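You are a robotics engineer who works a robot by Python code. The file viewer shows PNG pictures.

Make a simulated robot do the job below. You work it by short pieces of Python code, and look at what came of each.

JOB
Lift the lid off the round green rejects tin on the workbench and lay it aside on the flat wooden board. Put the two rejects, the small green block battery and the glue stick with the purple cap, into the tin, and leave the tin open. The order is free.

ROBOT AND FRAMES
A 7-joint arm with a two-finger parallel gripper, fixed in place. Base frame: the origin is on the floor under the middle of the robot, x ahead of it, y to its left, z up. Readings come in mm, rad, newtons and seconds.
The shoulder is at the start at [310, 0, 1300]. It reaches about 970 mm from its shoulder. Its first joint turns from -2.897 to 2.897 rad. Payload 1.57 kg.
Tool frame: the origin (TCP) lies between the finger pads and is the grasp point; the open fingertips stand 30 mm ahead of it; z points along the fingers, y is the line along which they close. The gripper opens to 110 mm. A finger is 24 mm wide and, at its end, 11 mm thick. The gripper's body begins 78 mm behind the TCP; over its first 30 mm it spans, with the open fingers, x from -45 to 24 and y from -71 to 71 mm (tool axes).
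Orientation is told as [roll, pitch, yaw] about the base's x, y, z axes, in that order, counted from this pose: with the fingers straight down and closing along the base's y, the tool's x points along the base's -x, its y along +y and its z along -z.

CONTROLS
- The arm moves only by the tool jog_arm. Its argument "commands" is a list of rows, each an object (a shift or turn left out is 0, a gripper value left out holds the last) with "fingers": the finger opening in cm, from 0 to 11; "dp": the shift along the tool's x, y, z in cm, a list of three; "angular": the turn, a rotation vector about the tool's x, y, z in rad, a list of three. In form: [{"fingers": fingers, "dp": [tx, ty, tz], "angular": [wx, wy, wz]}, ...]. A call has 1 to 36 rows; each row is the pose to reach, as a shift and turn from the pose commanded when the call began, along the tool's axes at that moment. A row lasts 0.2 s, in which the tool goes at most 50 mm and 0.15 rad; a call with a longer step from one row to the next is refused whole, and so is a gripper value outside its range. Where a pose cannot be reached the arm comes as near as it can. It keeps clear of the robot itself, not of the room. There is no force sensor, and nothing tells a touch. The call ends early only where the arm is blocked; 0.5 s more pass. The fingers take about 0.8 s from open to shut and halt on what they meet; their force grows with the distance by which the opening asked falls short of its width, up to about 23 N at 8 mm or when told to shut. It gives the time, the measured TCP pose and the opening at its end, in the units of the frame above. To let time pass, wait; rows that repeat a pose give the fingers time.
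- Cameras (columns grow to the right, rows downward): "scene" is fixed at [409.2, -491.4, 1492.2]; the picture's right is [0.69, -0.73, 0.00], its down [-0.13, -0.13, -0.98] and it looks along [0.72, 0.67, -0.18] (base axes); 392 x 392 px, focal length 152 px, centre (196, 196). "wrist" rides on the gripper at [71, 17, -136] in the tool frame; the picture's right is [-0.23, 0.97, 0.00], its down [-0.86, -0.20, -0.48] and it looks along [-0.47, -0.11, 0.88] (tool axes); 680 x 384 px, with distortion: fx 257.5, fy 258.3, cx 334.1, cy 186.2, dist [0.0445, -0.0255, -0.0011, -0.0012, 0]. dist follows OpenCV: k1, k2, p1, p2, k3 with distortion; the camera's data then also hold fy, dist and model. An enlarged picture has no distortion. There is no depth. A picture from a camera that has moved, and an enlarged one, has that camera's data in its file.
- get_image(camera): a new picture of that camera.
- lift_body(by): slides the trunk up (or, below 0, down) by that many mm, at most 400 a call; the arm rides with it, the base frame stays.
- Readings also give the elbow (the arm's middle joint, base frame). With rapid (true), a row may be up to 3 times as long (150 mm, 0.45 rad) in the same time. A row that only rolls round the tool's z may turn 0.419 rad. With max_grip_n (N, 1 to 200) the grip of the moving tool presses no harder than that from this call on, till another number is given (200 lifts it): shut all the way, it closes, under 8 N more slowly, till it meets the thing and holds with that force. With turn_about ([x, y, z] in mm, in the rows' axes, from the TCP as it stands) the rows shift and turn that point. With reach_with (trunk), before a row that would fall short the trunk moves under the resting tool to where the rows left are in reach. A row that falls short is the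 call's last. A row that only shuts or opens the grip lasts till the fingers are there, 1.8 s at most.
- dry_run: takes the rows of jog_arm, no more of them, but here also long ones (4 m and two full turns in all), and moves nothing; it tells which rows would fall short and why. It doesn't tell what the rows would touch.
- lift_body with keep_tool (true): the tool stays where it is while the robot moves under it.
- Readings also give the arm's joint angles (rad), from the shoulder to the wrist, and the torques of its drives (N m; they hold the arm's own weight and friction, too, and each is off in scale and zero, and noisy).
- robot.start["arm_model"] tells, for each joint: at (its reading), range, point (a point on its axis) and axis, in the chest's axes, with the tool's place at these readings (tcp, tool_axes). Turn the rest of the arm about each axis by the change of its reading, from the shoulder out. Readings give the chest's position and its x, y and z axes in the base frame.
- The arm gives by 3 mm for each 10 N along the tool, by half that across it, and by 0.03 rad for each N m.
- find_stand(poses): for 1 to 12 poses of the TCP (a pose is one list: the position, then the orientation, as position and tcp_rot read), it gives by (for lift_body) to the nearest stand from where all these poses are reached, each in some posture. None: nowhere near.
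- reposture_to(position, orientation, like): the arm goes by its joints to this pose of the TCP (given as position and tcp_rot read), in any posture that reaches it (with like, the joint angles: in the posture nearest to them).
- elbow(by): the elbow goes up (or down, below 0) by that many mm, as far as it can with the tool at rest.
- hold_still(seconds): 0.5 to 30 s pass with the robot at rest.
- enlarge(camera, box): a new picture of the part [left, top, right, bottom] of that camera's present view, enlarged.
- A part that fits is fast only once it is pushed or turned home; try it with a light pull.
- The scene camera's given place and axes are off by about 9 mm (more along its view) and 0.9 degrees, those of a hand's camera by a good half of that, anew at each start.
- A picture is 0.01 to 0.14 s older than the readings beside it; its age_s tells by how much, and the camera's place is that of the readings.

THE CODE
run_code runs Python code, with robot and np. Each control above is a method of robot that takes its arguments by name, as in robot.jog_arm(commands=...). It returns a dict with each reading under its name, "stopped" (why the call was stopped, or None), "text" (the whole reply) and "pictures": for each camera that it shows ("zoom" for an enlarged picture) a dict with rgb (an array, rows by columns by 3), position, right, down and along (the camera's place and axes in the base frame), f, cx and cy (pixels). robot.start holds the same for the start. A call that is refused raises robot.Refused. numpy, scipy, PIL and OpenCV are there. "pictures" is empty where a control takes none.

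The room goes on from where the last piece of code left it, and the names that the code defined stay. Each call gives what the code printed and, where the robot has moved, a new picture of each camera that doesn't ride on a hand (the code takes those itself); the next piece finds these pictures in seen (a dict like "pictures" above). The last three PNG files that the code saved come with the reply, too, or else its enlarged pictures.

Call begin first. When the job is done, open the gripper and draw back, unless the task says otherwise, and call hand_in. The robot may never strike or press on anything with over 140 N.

Request:
begin()

```text
The code runs in /workdir/runs/start0.
clock: 0.0
position: [544.4, -134.3, 1270.3]
tcp_rot: [-0.001, -0.001, -0.002]
grip_width: 110.1
joint angles: [-0.586, 1.801, 0.927, 2.372, -2.21, -1.817, -1.944]
joint torques: [0.22, 16.5, -6.57, -4.33, 0.3, -0.02, 0.37]
elbow: [630.4, 176.7, 1409.4]
trunk travel left (down, up): [-475.0, 135.0]
chest position: [310.5, 0.5, 1299.5]
chest axes: [[1.0, 0.0, -0.0006], [0.0, 1.0, -0.0003], [0.0006, 0.0003, 1.0]]
at 0 s; pictures: scene
```

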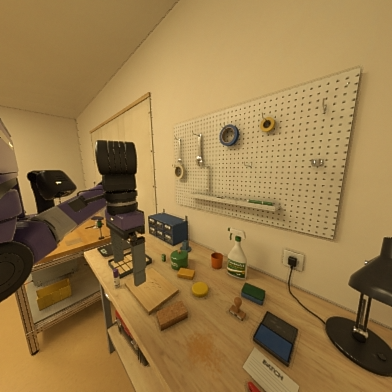

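```python
from PIL import Image
import cv2, json
print(robot.start.keys())
print(robot.start['arm_model'])
def save(p,name,scale=1):
    im=Image.fromarray(p['rgb'])
    if scale!=1: im=im.resize((int(im.width*scale),int(im.height*scale)),Image.LANCZOS)
    im.save(name)
r=robot.get_image(camera='wrist')
print(r['text'])
w0=r['pictures']['wrist']
print({k:v for k,v in w0.items() if k!='rgb'})
save(w0,'w.png',2)
r=robot.enlarge(camera='scene',box=[90,200,260,370])
z=r['pictures']['zoom']
print({k:v for k,v in z.items() if k!='rgb'}, z['rgb'].shape)
save(z,'z.png')
```

```text
dict_keys(['stopped', 'text', 'clock', 'position', 'tcp_rot', 'grip_width', 'joint angles', 'joint torques', 'elbow', 'trunk travel left (down, up)', 'chest position', 'chest axes', 'pictures', 'arm_model'])
{'at': [-0.58556, 1.80135, 0.92642, 2.37103, -2.20994, -1.81619, -1.94342], 'range': [[-2.86234, 2.86234], [-1.46608, 2.16421], [-2.56563, 2.56563], [0.03491, 2.56563], [-2.86234, 2.86234], [-2.00713, 2.00713], [-3.00197, 3.00197]], 'point': [[-0.8, -0.4, 101.0], [-0.8, -0.4, 1.0], [92.1, 61.2, 27.2], [321.2, 176.7, 110.6], [313.3, 72.9, 159.0], [231.8, -134.9, 214.8], [231.8, -134.9, 144.8]], 'axis': [[0.0006, 0.0003, -1.0], [0.5527, -0.8334, 0.0001], [0.8112, 0.538, 0.2292], [0.4847, -0.3994, -0.7782], [-0.3542, -0.9031, 0.2429], [-0.931, 0.365, -0.0007], [0.0007, -0.0001, -1.0]], 'slides': [False, False, False, False, False, False, False], 'tcp': [232.0, -135.0, -28.2], 'tool_axes': [[-1.0, 0.0009, -0.0007], [0.0009, 1.0, -0.0001], [0.0007, -0.0001, -1.0]]}
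taken
{'position': array([ 473.4, -117.9, 1405.3]), 'right': array([ 0.2274,  0.9738, -0.    ]), 'down': array([ 0.8558, -0.1997,  0.4773]), 'along': array([ 0.4647, -0.1086, -0.8788]), 'f': 257.5, 'cx': 334.1, 'cy': 186.2, 'fy': 258.3, 'dist': array([ 0.0445, -0.0255, -0.0011, -0.0012,  0.    ]), 'model': 'radial', 'age_s': 0.043}
{'position': array([ 409.2, -491.4, 1492.2]), 'right': array([ 0.6851, -0.7285,  0.    ]), 'down': array([-0.1335, -0.1256, -0.9831]), 'along': array([ 0.7161,  0.6735, -0.1833]), 'f': 350.4, 'cx': 244.4, 'cy': -9.2, 'age_s': 0.063} (392, 392, 3)
at 0 s; pictures: w.png, z.png
```

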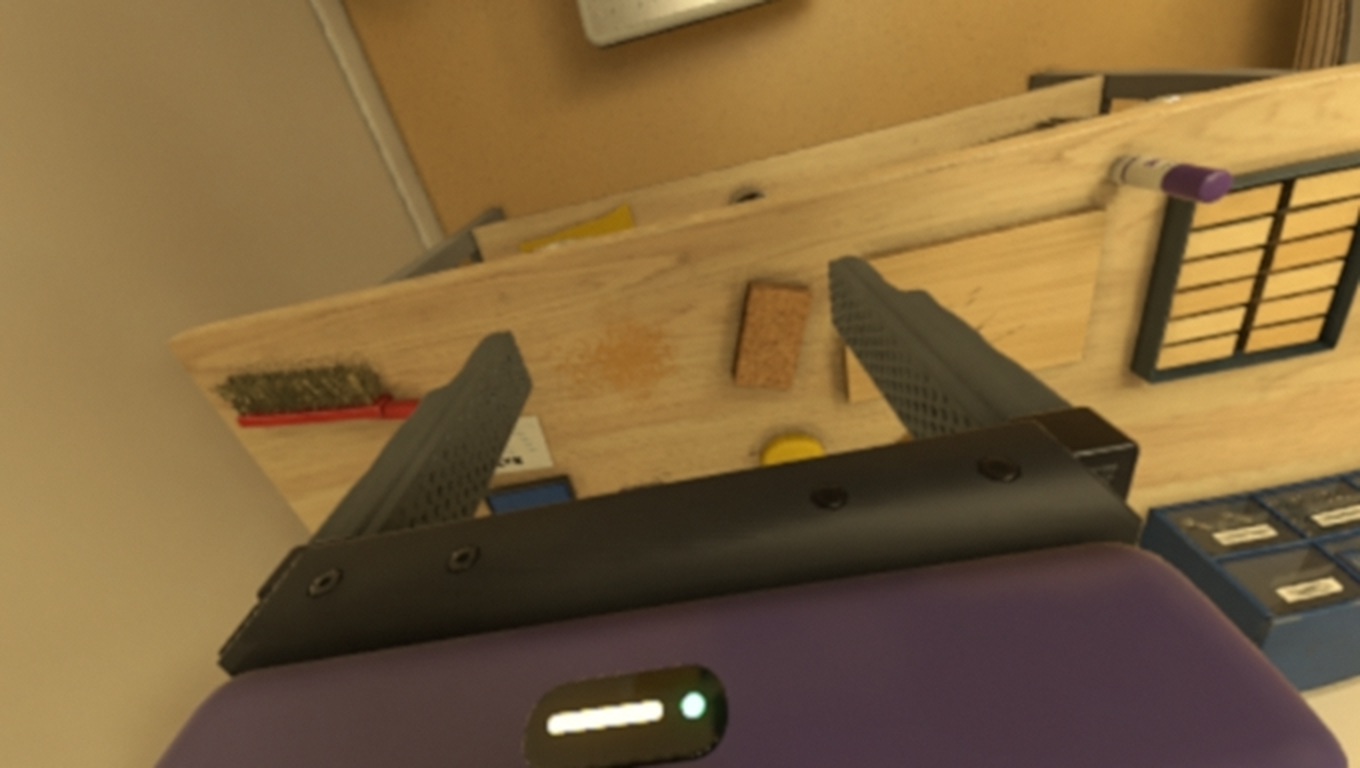

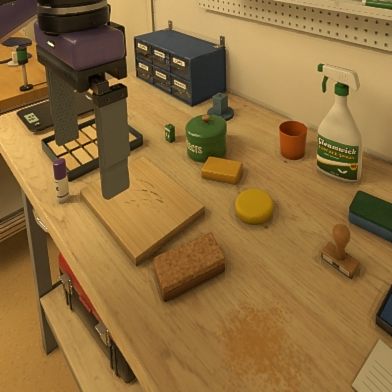

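```python
r=robot.enlarge(camera='scene',box=[150,235,210,295])
z1=r['pictures']['zoom']; save(z1,'z1.png',2)
r=robot.enlarge(camera='scene',box=[100,250,165,315])
z2=r['pictures']['zoom']; save(z2,'z2.png',2)
s0=robot.start['pictures']['scene']
save(s0,'s.png',3)
```

```text
at 0 s; pictures: z1.png, z2.png, s.png
```

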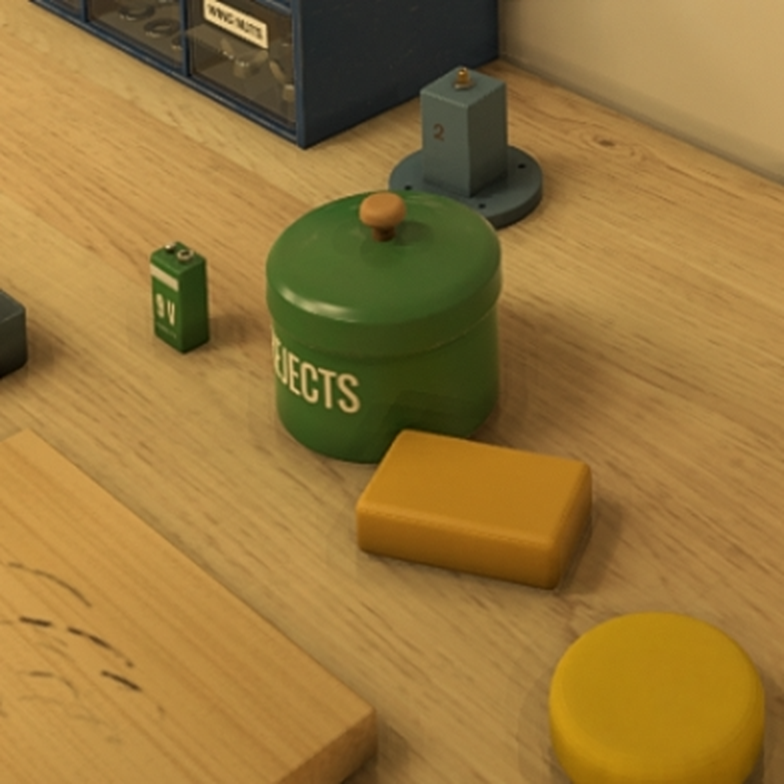

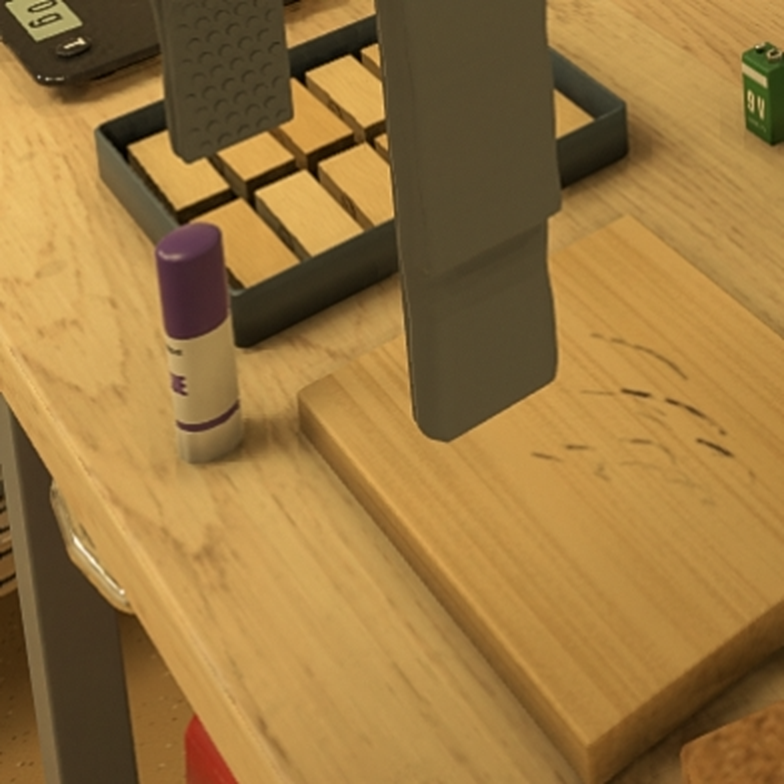

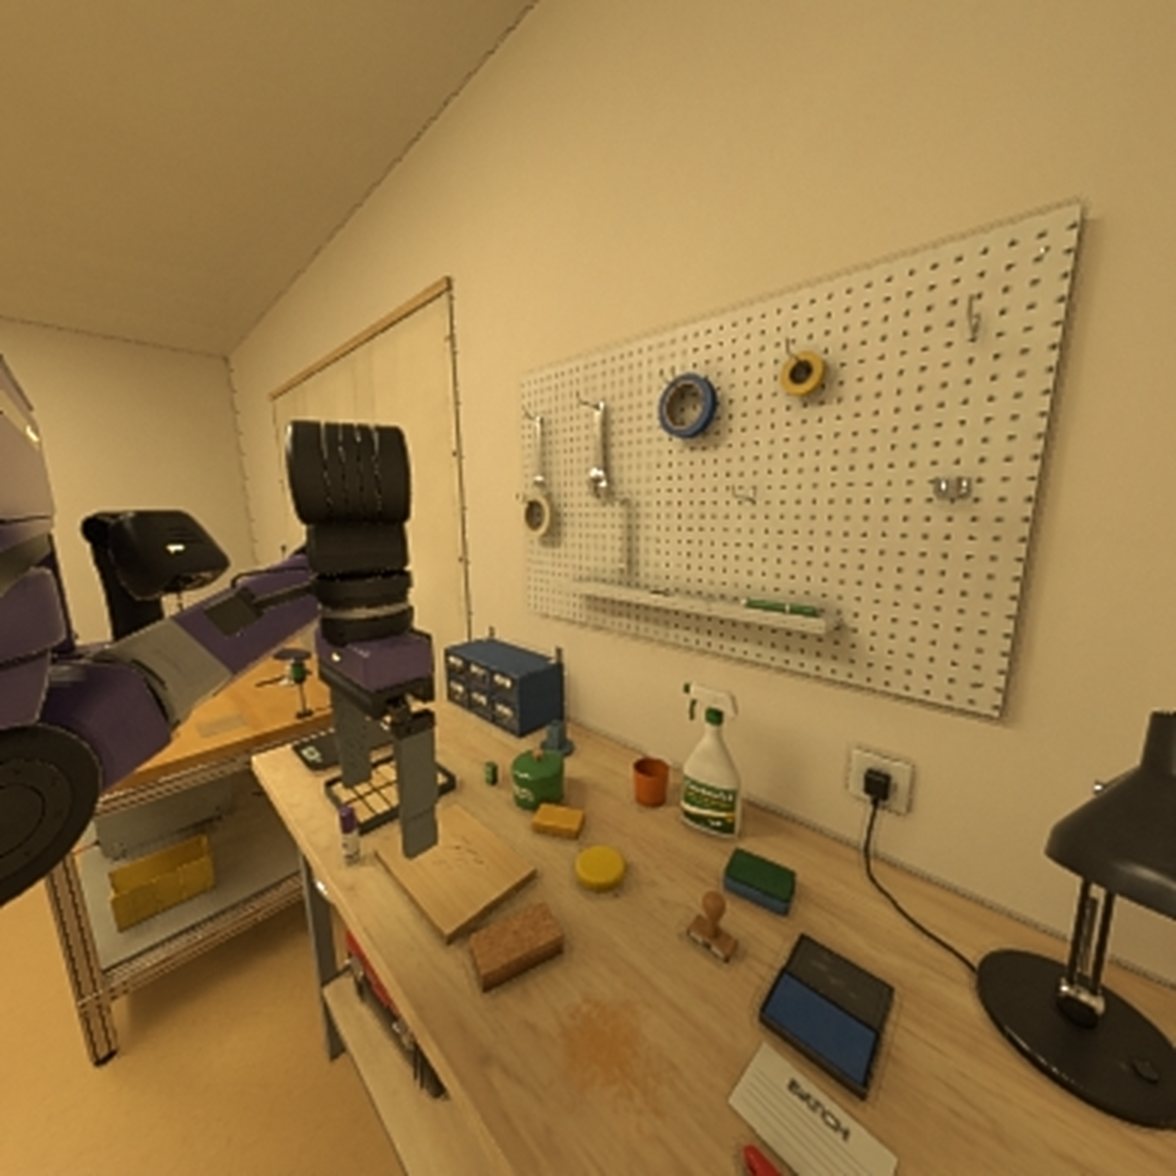

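```python
from scipy.spatial.transform import Rotation as Rot
def ray(p,u,v):
    if 'dist' in p and p.get('dist') is not None:
        K=np.array([[p['f'],0,p['cx']],[0,p['fy'],p['cy']],[0,0,1]])
        x,y=cv2.undistortPoints(np.array([[[u,v]]],float),K,np.array(p['dist'],float))[0,0]
    else:
        x=(u-p['cx'])/p['f']; y=(v-p['cy'])/p.get('fy',p['f'])
    d=x*np.array(p['right'])+y*np.array(p['down'])+np.array(p['along'])
    return np.array(p['position'],float), d/np.linalg.norm(d)
def proj(p,X):
    X=np.atleast_2d(np.array(X,float))-p['position']
    c=np.stack([X@p['right'],X@p['down'],X@p['along']],1)
    if 'dist' in p and p.get('dist') is not None:
        K=np.array([[p['f'],0,p['cx']],[0,p['fy'],p['cy']],[0,0,1]])
        return cv2.projectPoints(c,np.zeros(3),np.zeros(3),K,np.array(p['dist'],float))[0][:,0]
    return np.stack([p['cx']+p['f']*c[:,0]/c[:,2],p['cy']+p.get('fy',p['f'])*c[:,1]/c[:,2]],1)
def tri(*rays):
    A=np.zeros((3,3));b=np.zeros(3)
    for o,d in rays:
        M=np.eye(3)-np.outer(d,d);A+=M;b+=M@o
    X=np.linalg.solve(A,b)
    return X.round(1),[round(float(np.linalg.norm(np.cross(X-o,d))),1) for o,d in rays]
def onz(p,u,v,z):
    o,d=ray(p,u,v); return (o+d*(z-o[2])/d[2]).round(1)
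print('glue bottom',tri(ray(w0,560,84),ray(z2,104,224)))
print('glue top',tri(ray(w0,608,92.5),ray(z2,95,120)))
print('board corner',tri(ray(w0,553,104.5),ray(z2,150,195)))
print('cork',tri(ray(w0,376,140.5),ray(z,163,293)))
print('tray corner',tri(ray(w0,576,186),ray(z2,313,53)))
```

```text
glue bottom (array([633.6, 280.9, 880.7]), [2.1, 2.1])
glue top (array([634.4, 282. , 979.4]), [0.8, 0.8])
board corner (array([663.3, 257.1, 903.6]), [0.5, 0.5])
cork (array([657.8, -74.1, 905.8]), [2.4, 2.4])
tray corner (array([864.6, 336.4, 903.7]), [4.6, 4.6])
at 0 s; pictures: none, as the robot has not moved
```

```python
print('battery base',onz(z1,91,170,880))
print('tin base approx',onz(z1,194,205,880))
print('knob',[onz(z1,191,105,zz) for zz in (980,990,1000,1010)])
print('board corners',onz(z2,150,195,902),onz(z2,314,107,902),onz(z2,295,370,902),onz(z1,187,355,902))
print('soap',onz(z1,237,245,905))
print('post',onz(z1,232,95,885))
print('spray',onz(z,339,170,880),'cup',onz(z,293,153,880))
print('cabinet',onz(z1,151,73,880),onz(z1,249,30,880))
R0=np.array([[-1,0,0],[0,1,0],[0,0,-1.]])
def Rof(rpy): return Rot.from_euler('xyz',rpy).as_matrix()@R0
def rpyof(R): return Rot.from_matrix(R@R0.T).as_euler('xyz')
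state={'pos':np.array(robot.start['position']),'R':Rof(robot.start['tcp_rot'])}
print(state)
print(robot.find_stand(poses=[[930,220,990,0,0,0],[634,281,950,0,0,0],[760,130,990,0,0,0],[930,220,1200,0,0,0],[634,281,1200,0,0,0]])['text'])
```

```text
battery base [930.6 292.7 880. ]
tin base approx [966.  173.4 880. ]
knob [array([971.3, 181. , 980. ]), array([960.3, 167.9, 990. ]), array([ 949.4,  154.7, 1000. ]), array([ 938.4,  141.6, 1010. ])]
board corners [663.4 258.9 902. ] [823.9 260.5 902. ] [664.7  19.  902. ] [825.9  18.2 902. ]
soap [933.1  77.3 905. ]
post [1122.   287.6  885. ]
spray [1152.3 -123.2  880. ] cup [1127.8    1.8  880. ]
cabinet [1094.9  402.7  880. ] [1254.2  397.   880. ]
{'pos': array([ 544.4, -134.3, 1270.3]), 'R': array([[-9.99997500e-01,  2.00099766e-03,  9.97997335e-04],
       [ 1.99999767e-03,  9.99997498e-01, -1.00199783e-03],
       [-9.99999833e-04, -9.99999333e-04, -9.99999000e-01]])}
by: 0.0
at 0 s; pictures: scene
```

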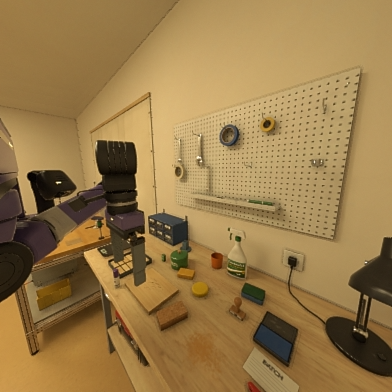

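```python
last=robot.start
cmd={'pos':np.array(robot.start['position'],float),'R':Rof(robot.start['tcp_rot'])}
def rows_to(pos,R=None,step=30,astep=0.1,fingers=None,hold=0,ease=True):
    p0,Rc=cmd['pos'],cmd['R']
    if R is None: R=Rc
    dp=Rc.T@(np.array(pos,float)-p0); w=Rot.from_matrix(Rc.T@R).as_rotvec()
    n=int(max(1,np.ceil(np.linalg.norm(dp)/step),np.ceil(np.linalg.norm(w)/astep)))
    ts=list(np.arange(1,n+1)/n)
    if ease and n>=2:
        ts=[0.33/n]+[0.33/n+(1-0.66/n)*(k/n) for k in range(1,n+1)]+[1.0]
    rows=[]
    for t in ts+[1.0]*hold:
        row={'dp':(dp*t/10).tolist(),'angular':(w*t).tolist()}
        if fingers is not None: row['fingers']=fingers
        rows.append(row)
    return rows,R
def show(r):
    print('t',r['clock'],'pos',r['position'],'rot',r['tcp_rot'],'grip',r['grip_width'],'stopped',r['stopped'])
    print('   q',r['joint angles'],'elbow',r['elbow'],'tau',r['joint torques'])
def dry(pos,R=None,**k):
    rows,R=rows_to(pos,R,**k)
    print(robot.dry_run(commands=rows)['text'])
def move(pos,R=None,step=30,astep=0.1,fingers=None,hold=0,ease=True,**kw):
    global last
    rows,R=rows_to(pos,R,step,astep,fingers,hold,ease)
    r=robot.jog_arm(commands=rows,**kw); last=r
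    err=np.array(r['position'])-np.array(pos)
    if r['stopped'] or np.linalg.norm(err)>6:
        print('!!',r['text']); cmd['pos']=np.array(r['position'],float); cmd['R']=Rof(r['tcp_rot'])
    else:
        cmd['pos']=np.array(pos,float); cmd['R']=R
    show(r); return r
def grip(f,n=2,**kw):
    global last
    r=robot.jog_arm(commands=[{'fingers':f}]*n,**kw); last=r; show(r); return r
def wrist(name='w.png',scale=2):
    p=robot.get_image(camera='wrist')['pictures']['wrist']; save(p,name,scale); return p
def zoom(cam,box,name,scale=2):
    p=robot.enlarge(camera=cam,box=[int(round(b)) for b in box])['pictures']['zoom']; save(p,name,scale); return p
dry([850,200,1170],Rof([0,0,0]))
```

```text
would fall short: row 4, 5, 6, 7, 8, 9, 10, 11, 12, 13, 14, 15, 16, 17, 18 (row 4: the arm would meet the robot's body; short by 4.0 mm and 0.0 rad; another posture of the arm reaches the last pose; with reach_with the robot looks for a place from which the rows are in reach)
at 0 s; pictures: scene
```

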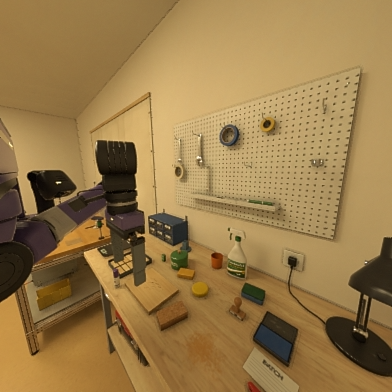

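```python
def path_rows(wps,step=40,astep=0.12):
    p0,R0_=cmd['pos'],cmd['R']; rows=[]; pp,Rp=p0,R0_
    for pos,R in wps:
        pos=np.array(pos,float)
        w=Rot.from_matrix(Rp.T@R).as_rotvec()
        n=int(max(1,np.ceil(np.linalg.norm(pos-pp)/step),np.ceil(np.linalg.norm(w)/astep)))
        for k in range(1,n+1):
            t=k/n; P=pp+(pos-pp)*t; RR=Rp@Rot.from_rotvec(w*t).as_matrix()
            rows.append({'dp':(R0_.T@(P-p0)/10).tolist(),'angular':Rot.from_matrix(R0_.T@RR).as_rotvec().tolist()})
        pp,Rp=pos,R
    return rows
D=Rof([0,0,0])
for wps in ([([750,-134,1270],D),([850,200,1170],D)],
            [([750,-134,1170],D),([850,200,1170],D)],
            [([850,-134,1170],D),([850,200,1170],D)],
            [([850,-134,1170],D),([850,200,1170],D),([965,175,990],D)],
            [([850,-134,1170],D),([850,200,1170],D),([634,281,950],D)]):
    rows=path_rows(wps); print(len(rows),robot.dry_run(commands=rows)['text'])
```

```text
16 would fall short: row 10, 11, 12, 13, 14, 15, 16 (row 10: the arm would meet the robot's body; short by 34.0 mm and 0.0 rad; another posture of the arm reaches the last pose; with reach_with the robot looks for a place from which the rows are in reach)
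15 would fall short: row 12, 13, 14, 15 (row 12: the arm would meet the robot's body; short by 35.0 mm and 0.0 rad; another posture of the arm reaches the last pose; with reach_with the robot looks for a place from which the rows are in reach)
18 would fall short: row 16, 17, 18 (row 16: the arm would meet the robot's body; short by 32.0 mm and 0.0 rad; another posture of the arm reaches the last pose; with reach_with the robot looks for a place from which the rows are in reach)
24 would fall short: row 16, 17, 18 (row 16: the arm would meet the robot's body; short by 32.0 mm and 0.0 rad; another posture of the arm reaches the last pose; with reach_with the robot looks for a place from which the rows are in reach)
26 would fall short: row 16, 17, 18, 19 (row 16: the arm would meet the robot's body; short by 32.0 mm and 0.0 rad; another posture of the arm reaches the last pose; with reach_with the robot looks for a place from which the rows are in reach)
at 0 s; pictures: scene
```

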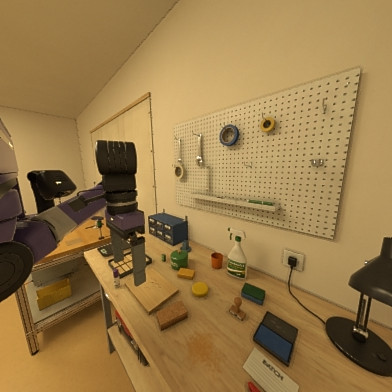

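```python
am=robot.start['arm_model']
q0=np.array(am['at']); rng=np.array(am['range']); PT=np.array(am['point']); AX=np.array(am['axis']); AX/=np.linalg.norm(AX,axis=1)[:,None]
def fk(q,chest=np.array([310.5,0.5,1299.5])):
    R=np.eye(3);t=np.zeros(3);pts=[]
    for i in range(7):
        pts.append(R@PT[i]+t+chest)
        Ri=Rot.from_rotvec(AX[i]*(q[i]-q0[i])).as_matrix()
        t=t+R@(PT[i]-Ri@PT[i]); R=R@Ri
    return R@np.array(am['tcp'])+t+chest, R@np.array(am['tool_axes']).T, np.array(pts)
from scipy.optimize import least_squares
def ik(pos,R,qs,chest=np.array([310.5,0.5,1299.5]),fix=None):
    def f(q):
        p,RR,_=fk(q,chest)
        e=[(p-pos),300*Rot.from_matrix(RR.T@R).as_rotvec(),0.05*(q-qs)]
        if fix: e.append([300*(q[fix[0]]-fix[1])])
        return np.concatenate(e)
    s=least_squares(f,np.clip(qs,rng[:,0]+.01,rng[:,1]-.01),bounds=(rng[:,0],rng[:,1]))
    return s.x,np.linalg.norm(f(s.x)[:6])
np.set_printoptions(suppress=True,precision=3,linewidth=160)
rs=np.random.RandomState(0)
for tgt in ([850,200,1170],[965,175,990],[634,281,950]):
    print(tgt); sols=[]
    for k in range(30):
        q,e=ik(np.array(tgt),D,rs.uniform(rng[:,0],rng[:,1]))
        if e<1: sols.append(q)
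    for q in sorted(sols,key=lambda q:q[2]):
        print(q.round(2),fk(q)[2][3].round(0),'margin',np.minimum(q-rng[:,0],rng[:,1]-q).min().round(2))
```

```text
[850, 200, 1170]
[ 2.17 -1.47 -2.02  1.47 -1.41 -2.   -0.43] [ 553.  296. 1277.] margin 0.0
[ 2.17 -1.47 -2.02  1.47 -1.41 -2.   -0.43] [ 553.  296. 1277.] margin 0.0
[ 2.17 -1.47 -2.02  1.47 -1.41 -2.   -0.43] [ 553.  296. 1277.] margin 0.0
[ 0.33  1.98 -1.78  1.46 -1.14  1.43 -2.08] [ 656.  -78. 1446.] margin 0.18
[ 0.26  1.46 -1.12  1.47  1.4  -2.01  1.14] [ 687.  -65. 1276.] margin 0.0
[-0.97  1.46  1.12  1.46 -1.4  -2.01 -0.43] [ 553.  295. 1276.] margin 0.0
[-0.97  1.46  1.12  1.46 -1.4  -2.01 -0.43] [ 553.  295. 1276.] margin 0.0
[-0.97  1.46  1.12  1.46 -1.4  -2.01 -0.43] [ 553.  295. 1276.] margin 0.0
[-0.97  1.46  1.12  1.46 -1.4  -2.01 -0.43] [ 553.  295. 1276.] margin 0.0
[-0.97  1.46  1.12  1.46  1.74  2.01  2.71] [ 553.  295. 1276.] margin 0.0
[-0.98  1.49  1.16  1.46 -1.44 -1.97 -0.44] [ 550.  299. 1285.] margin 0.03
[-0.99  1.5   1.17  1.46 -1.45 -1.96 -0.44] [ 549.  300. 1289.] margin 0.05
[-1.05  1.89  1.66  1.46 -1.9  -1.52 -0.39] [ 523.  296. 1419.] margin 0.27
[-1.04  1.96  1.75  1.47  1.16  1.45  2.78] [ 522.  288. 1439.] margin 0.2
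[965, 175, 990]
[-0.03  1.83 -2.57  0.9  -0.64  1.07 -2.6 ] [ 686.   34. 1367.] margin 0.0
[-0.01  1.81 -2.5   0.9  -0.71  1.09 -2.57] [ 687.   27. 1363.] margin 0.06
[ 0.    1.8  -2.46  0.9  -0.76  1.11 -2.56] [ 688.   23. 1360.] margin 0.11
[ 2.51 -1.25 -2.08  0.9   2.14  1.74  3.  ] [ 627.  190. 1198.] margin 0.0
[ 0.11  1.67 -2.05  0.9  -1.18  1.27 -2.44] [ 693.  -10. 1320.] margin 0.5
[ 2.46 -1.47 -1.56  0.9  -1.5  -1.5  -0.22] [ 627.  211. 1260.] margin 0.0
[ 0.12  1.27 -1.11  0.9   1.04 -1.72  0.67] [ 680.   -9. 1202.] margin 0.29
[ 0.06  1.18 -0.86  0.9   0.81 -1.81  0.6 ] [ 673.    8. 1178.] margin 0.2
[-0.12  1.07 -0.34  0.9  -2.83  1.93 -2.74] [ 657.   56. 1149.] margin 0.04
[-0.54  1.14  0.72  0.9  -0.67 -1.85 -0.03] [ 631.  162. 1167.] margin 0.15
[-0.56  1.16  0.79  0.9  -0.74 -1.83 -0.06] [ 630.  169. 1173.] margin 0.18
[-0.68  1.4   1.44  0.9   1.78  1.57  2.93] [ 626.  209. 1242.] margin 0.07
[-0.68  1.41  1.46  0.9   1.77  1.56  2.93] [ 626.  209. 1244.] margin 0.07
[-0.68  1.55  1.76  0.9   1.47  1.41  2.92] [ 630.  210. 1285.] margin 0.08
[-0.59  1.73  2.23  0.9   1.    1.19  3.  ] [ 642.  188. 1339.] margin 0.0
[634, 281, 950]
[ 0.05  1.88 -2.16  2.04  1.61 -0.92  1.88] [ 681.   12. 1397.] margin 0.28
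[ 0.11  1.78 -2.05  2.04  1.55 -1.05  1.88] [ 688.   -9. 1363.] margin 0.38
[ 0.22  1.49 -1.82  2.04  1.38 -1.39  1.85] [ 688.  -48. 1260.] margin 0.52
[ 0.23  1.47 -1.8   2.04 -1.77  1.41 -1.3 ] [ 687.  -50. 1255.] margin 0.52
[ 0.26  1.23 -1.63  2.04  1.24 -1.67  1.77] [ 666.  -57. 1171.] margin 0.33
[ 0.26  1.06 -1.51  2.04 -2.01  1.84 -1.44] [ 643.  -51. 1117.] margin 0.16
[ 1.47 -1.39 -1.39  2.04 -1.33 -1.5  -0.39] [ 309.  377. 1227.] margin 0.07
[ 0.24  0.9  -1.37  2.04  1.01 -2.01  1.61] [ 613.  -35. 1069.] margin 0.0
[ 0.24  0.9  -1.37  2.04  1.01 -2.01  1.61] [ 613.  -35. 1069.] margin 0.0
[ 0.24  0.9  -1.37  2.04 -2.13  2.01 -1.54] [ 613.  -35. 1068.] margin 0.0
[ 1.48 -1.47 -1.34  2.04 -1.37 -1.42 -0.41] [ 314.  381. 1252.] margin 0.0
[-1.67  0.9   1.37  2.04 -1.01 -2.01 -0.18] [ 318.  305. 1068.] margin 0.0
[-1.67  0.9   1.37  2.04 -1.01 -2.01 -0.18] [ 318.  305. 1068.] margin 0.0
[-1.67  0.9   1.37  2.04 -1.01 -2.01 -0.18] [ 318.  305. 1068.] margin 0.0
[-1.67  0.9   1.37  2.04 -1.01 -2.01 -0.18] [ 318.  305. 1068.] margin 0.0
[-1.68  0.96  1.43  2.04 -1.06 -1.94 -0.22] [ 312.  319. 1088.] margin 0.06
[-1.69  1.03  1.48  2.04 -1.11 -1.87 -0.26] [ 308.  332. 1108.] margin 0.13
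[-1.7   1.19  1.6   2.04  1.93  1.71  2.81] [ 304.  356. 1158.] margin 0.19
[-1.41  1.97  2.26  2.04 -1.68 -0.8  -0.44] [ 396.  352. 1425.] margin 0.2
[-1.18  2.15  2.57  2.04 -1.92 -0.51 -0.33] [ 456.  304. 1482.] margin 0.0
at 0 s; pictures: none, as the robot has not moved
```

```python
q,e=ik(np.array([800,100,1180]),D,np.array([0.4,1.8,-1.6,1.6,1.7,-1.6,1.1]))
print(q,e,fk(q)[2][3])
try:
    r=robot.reposture_to(position=[800,100,1180],orientation=[0,0,0],like=q.tolist()); show(r); print(r['text'])
    cmd['pos']=np.array([800,100,1180.]); cmd['R']=D
    w1=wrist()
except robot.Refused as ex: print('refused',ex)
```

```text
[ 0.647  1.818 -1.471  1.773  1.834 -1.617  1.145] 4.268997084428236e-06 [ 626.928 -192.136 1397.714]
refused it found no way there; nothing moved
at 0 s; pictures: scene
```

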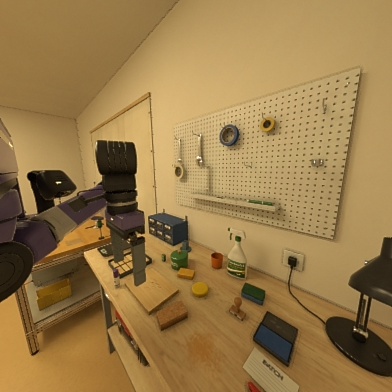

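```python
wps=[([850,-134,1200],D),([900,30,1150],D)]
rows=path_rows(wps,step=30); t=robot.dry_run(commands=rows)['text']; print(t)
if 'fall short' not in t or 'no row' in t:
    r=robot.jog_arm(commands=rows); show(r); cmd['pos']=np.array([900,30,1150.]); cmd['R']=D
    w1=wrist()
```

```text
every row is in reach
t 3.9 pos [900.5, 32.5, 1149.5] rot [-0.004, 0.001, 0.0] grip 110.1 stopped None
   q [-0.717, 1.66, 1.429, 1.414, -1.641, -1.723, -0.707] elbow [619.9, 219.8, 1339.5] tau [0.21, 24.94, -9.32, -0.14, 0.4, 0.09, 0.37]
at 4 s; pictures: scene, w.png
```

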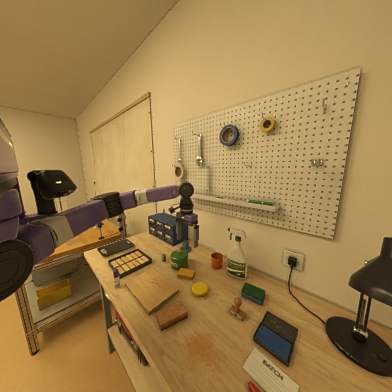

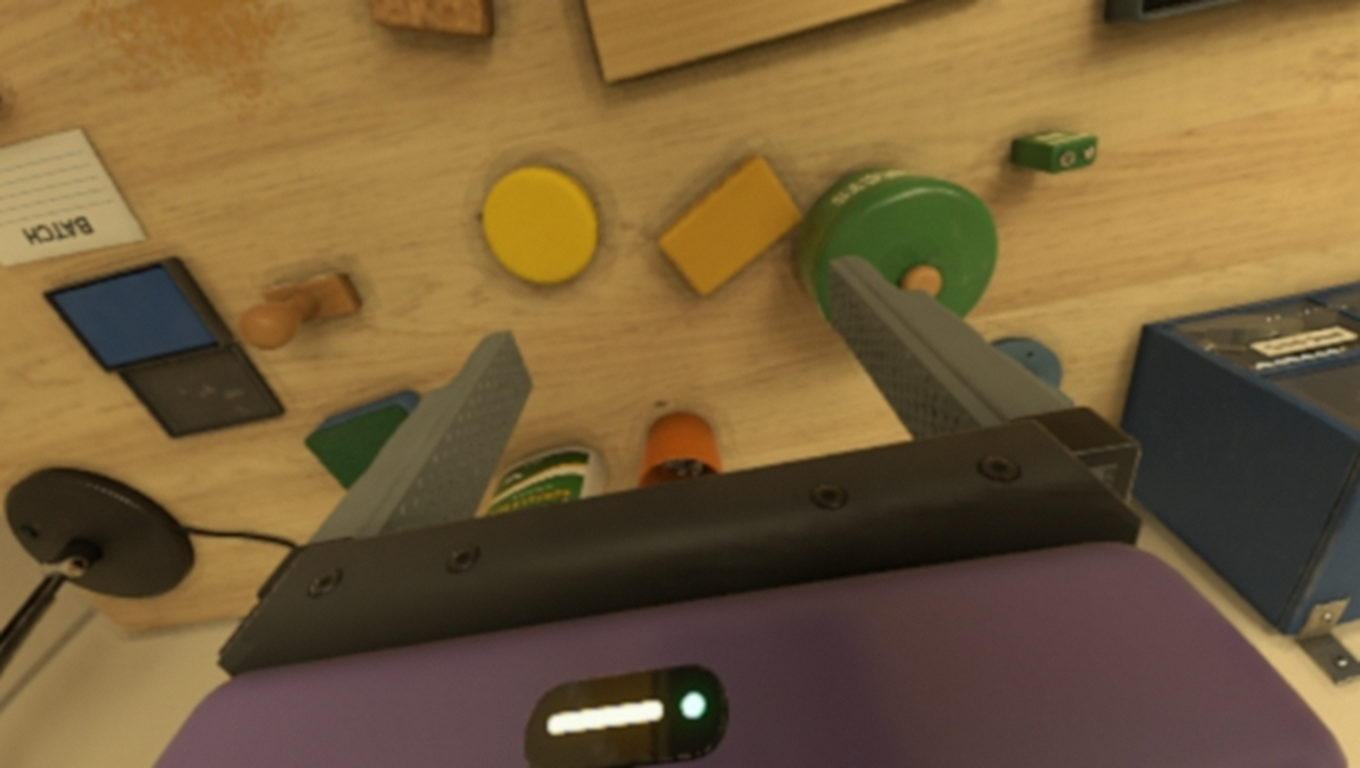

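```python
w1z=zoom('wrist',[385,45,565,180],'w1z.png',2)
print(w1z['rgb'].shape)
r=robot.lift_body(by=130,keep_tool=True); show(r); print(r['text'])
```

```text
(385, 680, 3)
t 6.6 pos [900.1, 32.9, 1149.8] rot [-0.002, 0.001, 0.0] grip 110.1 stopped None
   q [-0.728, 1.497, 1.581, 1.442, -1.499, -1.552, -0.712] elbow [620.7, 226.4, 1404.3] tau [0.29, 25.22, -10.4, 0.64, 0.18, -0.09, 0.33]
clock: 6.6
position: [900.1, 32.9, 1149.8]
tcp_rot: [-0.002, 0.001, 0.0]
grip_width: 110.1
joint angles: [-0.728, 1.497, 1.581, 1.442, -1.499, -1.552, -0.712]
joint torques: [0.29, 25.22, -10.4, 0.64, 0.18, -0.09, 0.33]
elbow: [620.7, 226.4, 1404.3]
trunk travel left (down, up): [-605.0, 5.0]
chest position: [312.8, 1.1, 1430.9]
chest axes: [[1.0, 0.0, -0.0008], [0.0, 1.0, -0.0006], [0.0008, 0.0006, 1.0]]
at 7 s; pictures: scene, w1z.png
```

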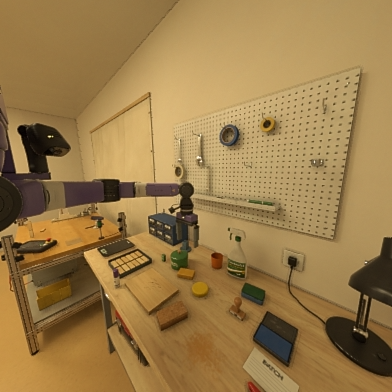

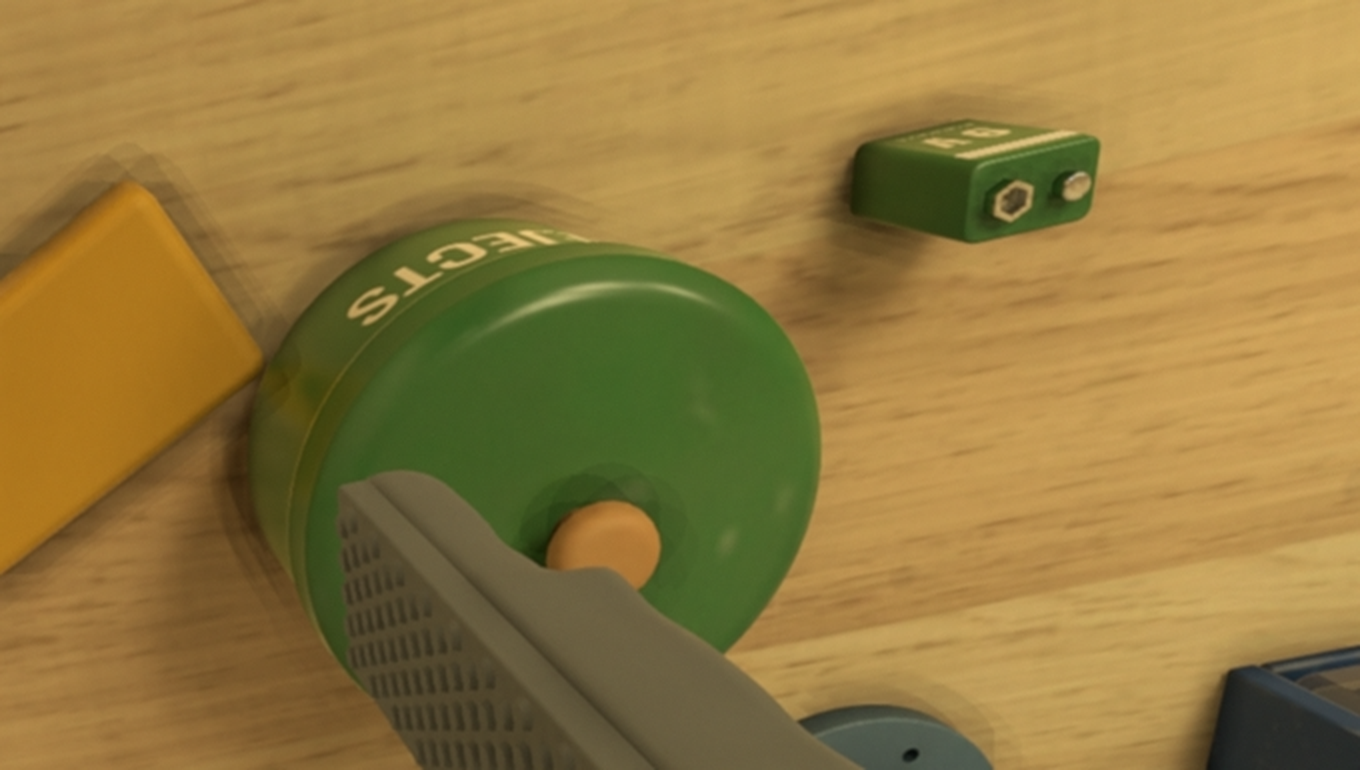

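```python
print('knob',tri(ray(w1z,302,276),ray(z1,191,105)))
print('batt hex',tri(ray(w1z,506,100.5),ray(z1,92.5,126.5)))
print('batt stud',tri(ray(w1z,538,93),ray(z1,86,123)))
print('board corner',tri(ray(w1,304,41),ray(z1,187,355)))
cmd['pos']=np.array([900,30,1150.])
for wps in ([([900,170,1150],D)],
            [([900,170,1150],D),([960,170,990],D)],
            [([900,170,1150],D),([920,285,1050],D),([920,285,930],D)],
            [([745,140,1100],D),([745,140,950],D)],
            [([634,281,1100],D),([634,281,950],D)]):
    rows=path_rows(wps); print(len(rows),robot.dry_run(commands=rows)['text'])
ch=np.array(last['chest position']) if False else np.array(r['chest position'])
for q3 in np.arange(1.6,-1.7,-0.4):
    q,e=ik(np.array([900,30,1150]),D,np.array([-0.45*q3,1.3,q3,1.44,-q3,-1.8,-0.4*q3]),ch,fix=(2,q3)); print(q.round(2),round(e,1),fk(q,ch)[2][3].round(0))
```

```text
knob (array([961.6, 170.2, 988.4]), [0.5, 0.5])
batt hex (array([922.3, 275.4, 939.8]), [0.7, 0.7])
batt stud (array([923.2, 289.2, 937.6]), [1.4, 1.4])
board corner (array([817.4,   9.9, 912.6]), [1.3, 1.3])
4 every row is in reach
9 every row is in reach
11 every row is in reach
9 every row is in reach
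14 every row is in reach
[-0.73  1.51  1.6   1.45 -1.51 -1.53 -0.72] 0.0 [ 622.  226. 1407.]
[-0.67  1.21  1.2   1.45 -1.15 -1.87 -0.64] 0.0 [ 616.  199. 1309.]
[-0.54  1.01  0.84  1.4  -0.82 -2.01 -0.45] 25.1 [ 616.  149. 1250.]
[-0.32  0.9   0.44  1.27 -0.44 -2.01 -0.2 ] 64.7 [ 622.   85. 1222.]
[-0.05  0.88  0.    1.21 -0.   -2.01  0.05] 77.9 [ 629.   17. 1217.]
[ 0.22  0.9  -0.44  1.27  0.44 -2.01  0.3 ] 64.8 [ 629.  -52. 1222.]
[ 0.44  1.01 -0.84  1.4   0.82 -2.01  0.55] 25.2 [ 629. -116. 1250.]
[ 0.57  1.21 -1.2   1.45  1.15 -1.87  0.74] 0.0 [ 635. -166. 1309.]
[ 0.63  1.51 -1.6   1.45  1.51 -1.54  0.82] 0.0 [ 642. -192. 1407.]
at 7 s; pictures: scene
```

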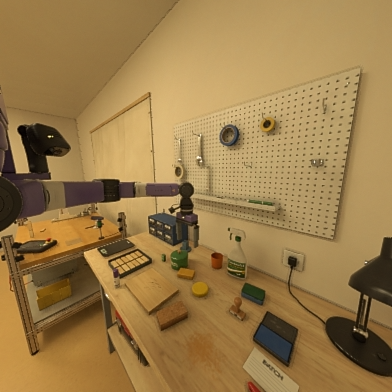

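```python
views=[]
def snap(name=None):
    r=robot.get_image(camera='wrist'); p=r['pictures']['wrist']; p['tcp']=np.array(last['position']); p['R']=Rof(last['tcp_rot']); views.append(p)
    if name: save(p,name,2)
    return p
last=r if 'position' in r else last
move([930,170,1110],D); v1=snap('v1.png'); v1z=zoom('wrist',[230,60,520,224],'v1z.png')
move([930,200,1110],Rof([0,0,0.7])); v2=snap('v2.png')
```

```text
t 9.1 pos [929.0, 170.9, 1110.3] rot [-0.002, 0.0, 0.0] grip 110.1 stopped None
   q [-0.81, 1.452, 1.609, 1.145, -1.478, -1.487, -0.339] elbow [598.6, 247.6, 1387.0] tau [0.71, 25.98, -8.57, 0.36, 0.34, 0.04, 0.41]
t 11.4 pos [929.6, 201.0, 1110.5] rot [-0.003, 0.005, 0.699] grip 110.1 stopped None
   q [-0.833, 1.443, 1.578, 1.098, -1.463, -1.504, -0.969] elbow [591.5, 250.7, 1384.5] tau [0.23, 26.63, -8.65, 0.82, 0.25, 0.05, 0.42]
at 11 s; pictures: scene, v1.png, v1z.png, v2.png
```

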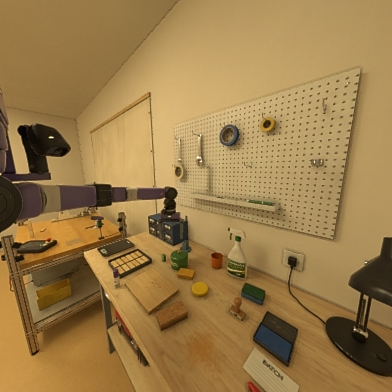

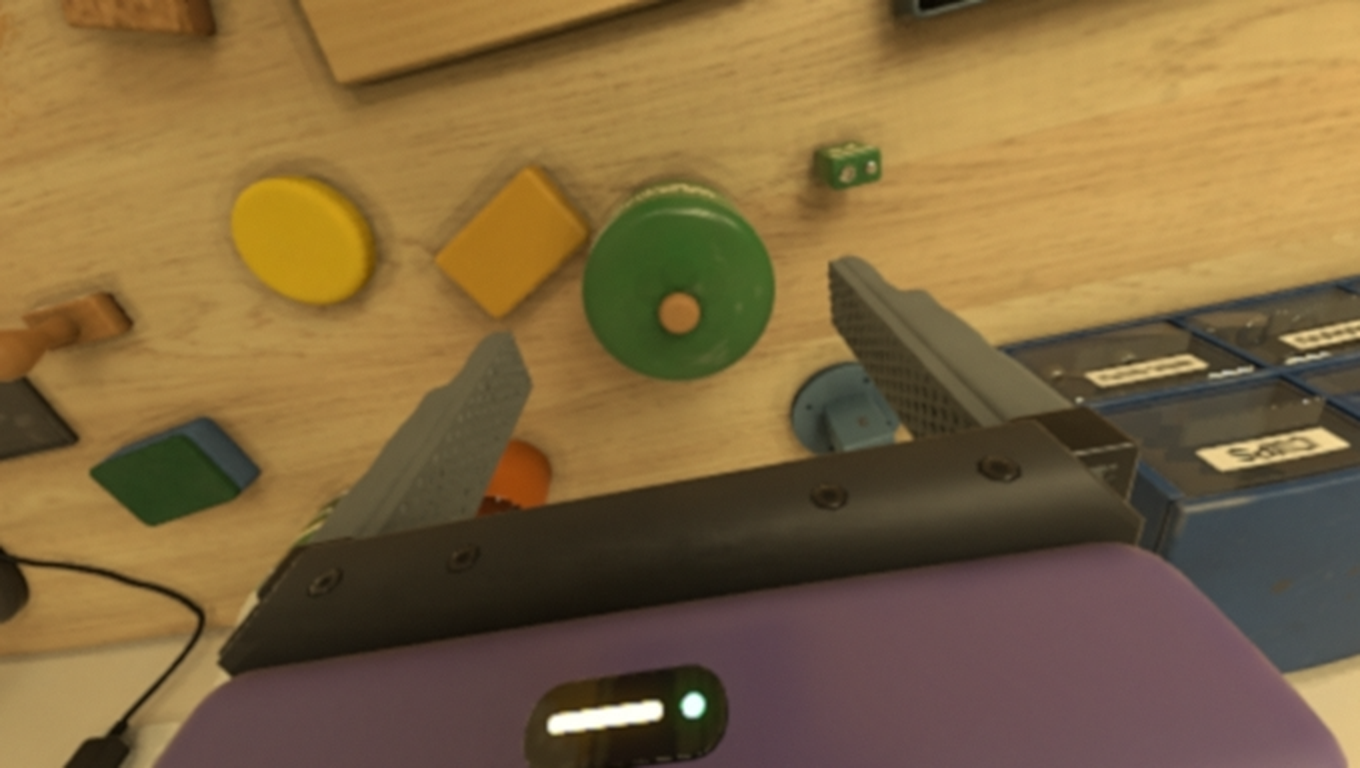

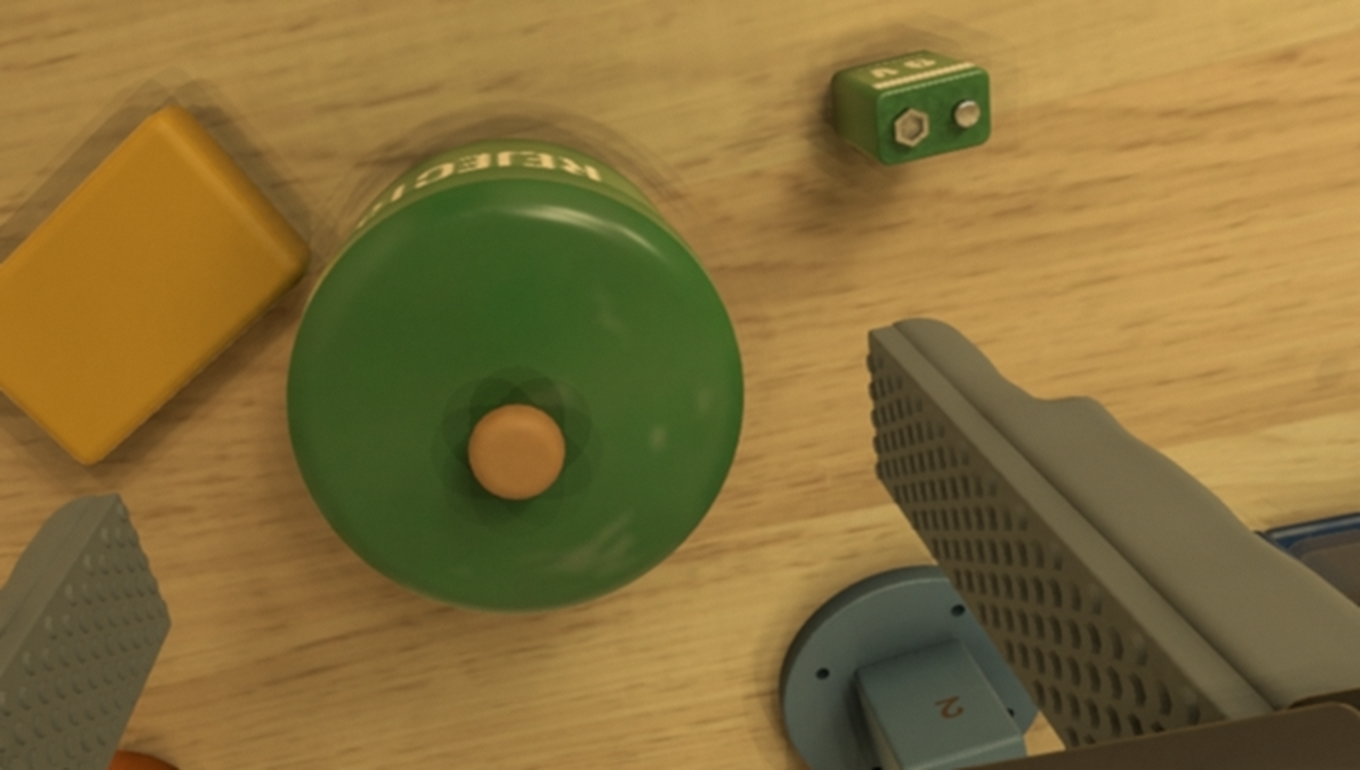

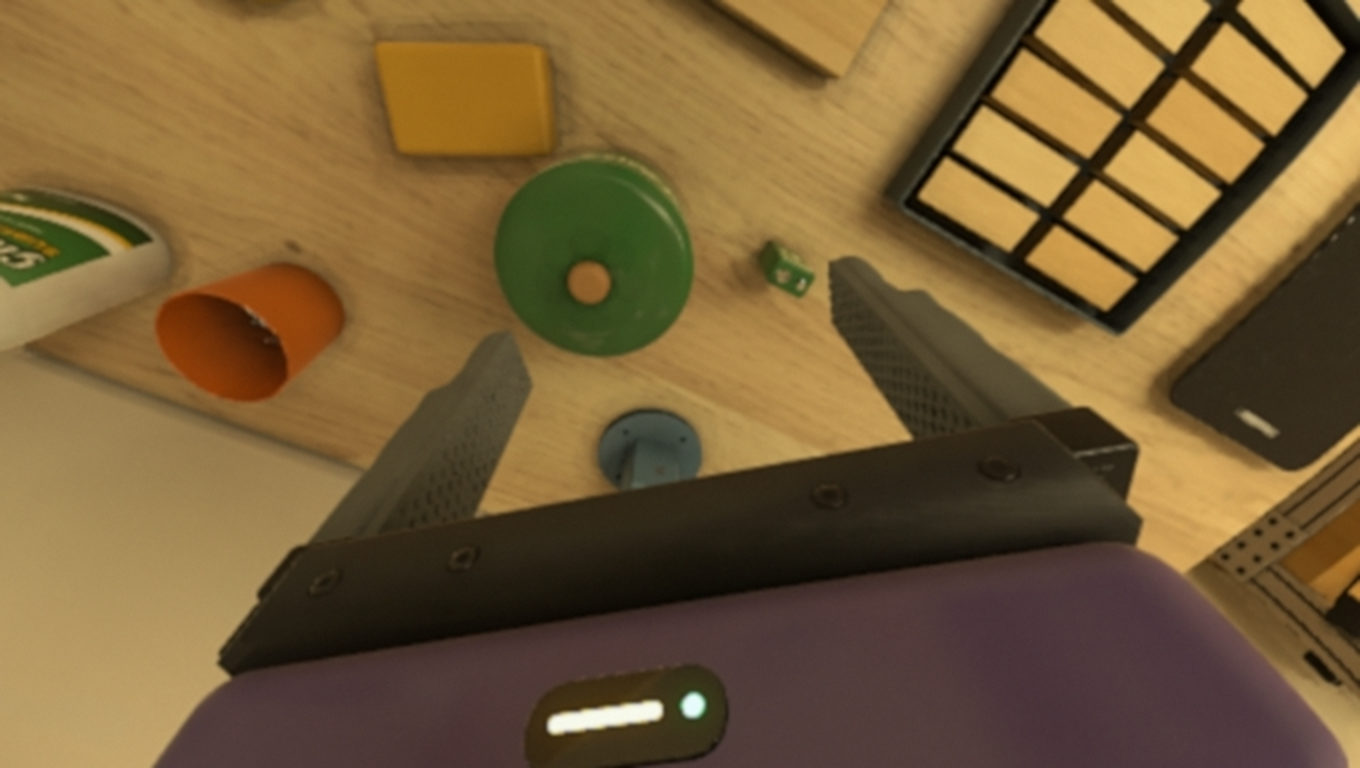

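```python
v2z=zoom('wrist',[200,50,490,214],'v2z.png')
move([940,200,1090],Rof([0,0,-0.8])); v3=snap(); 
print(proj(v3,[[961,170,988],[922,275,939]]))
v3z=zoom('wrist',[230,20,520,184+20],'v3z.png')
move([950,200,1060],Rof([0,0,0])); v4=snap(); 
print(proj(v4,[[961,170,988],[922,275,939]]))
v4z=zoom('wrist',[200,20,500,200],'v4z.png')
```

```text
t 15.3 pos [939.6, 200.8, 1091.8] rot [-0.002, -0.002, -0.802] grip 110.1 stopped None
   q [-0.789, 1.436, 1.623, 1.012, -1.484, -1.456, 0.569] elbow [603.9, 239.0, 1378.1] tau [0.23, 26.93, -8.46, 0.96, 0.36, 0.09, 0.4]
[[337.586 167.423]
 [358.916  42.15 ]]
t 17.7 pos [948.7, 201.1, 1062.7] rot [-0.002, -0.001, -0.001] grip 110.1 stopped None
   q [-0.737, 1.377, 1.599, 0.906, -1.436, -1.429, -0.18] elbow [614.2, 220.8, 1357.6] tau [0.54, 27.39, -7.78, 0.84, 0.2, -0.05, 0.4]
[[304.012 162.556]
 [407.069  78.828]]
at 18 s; pictures: scene, v2z.png, v3z.png, v4z.png
```

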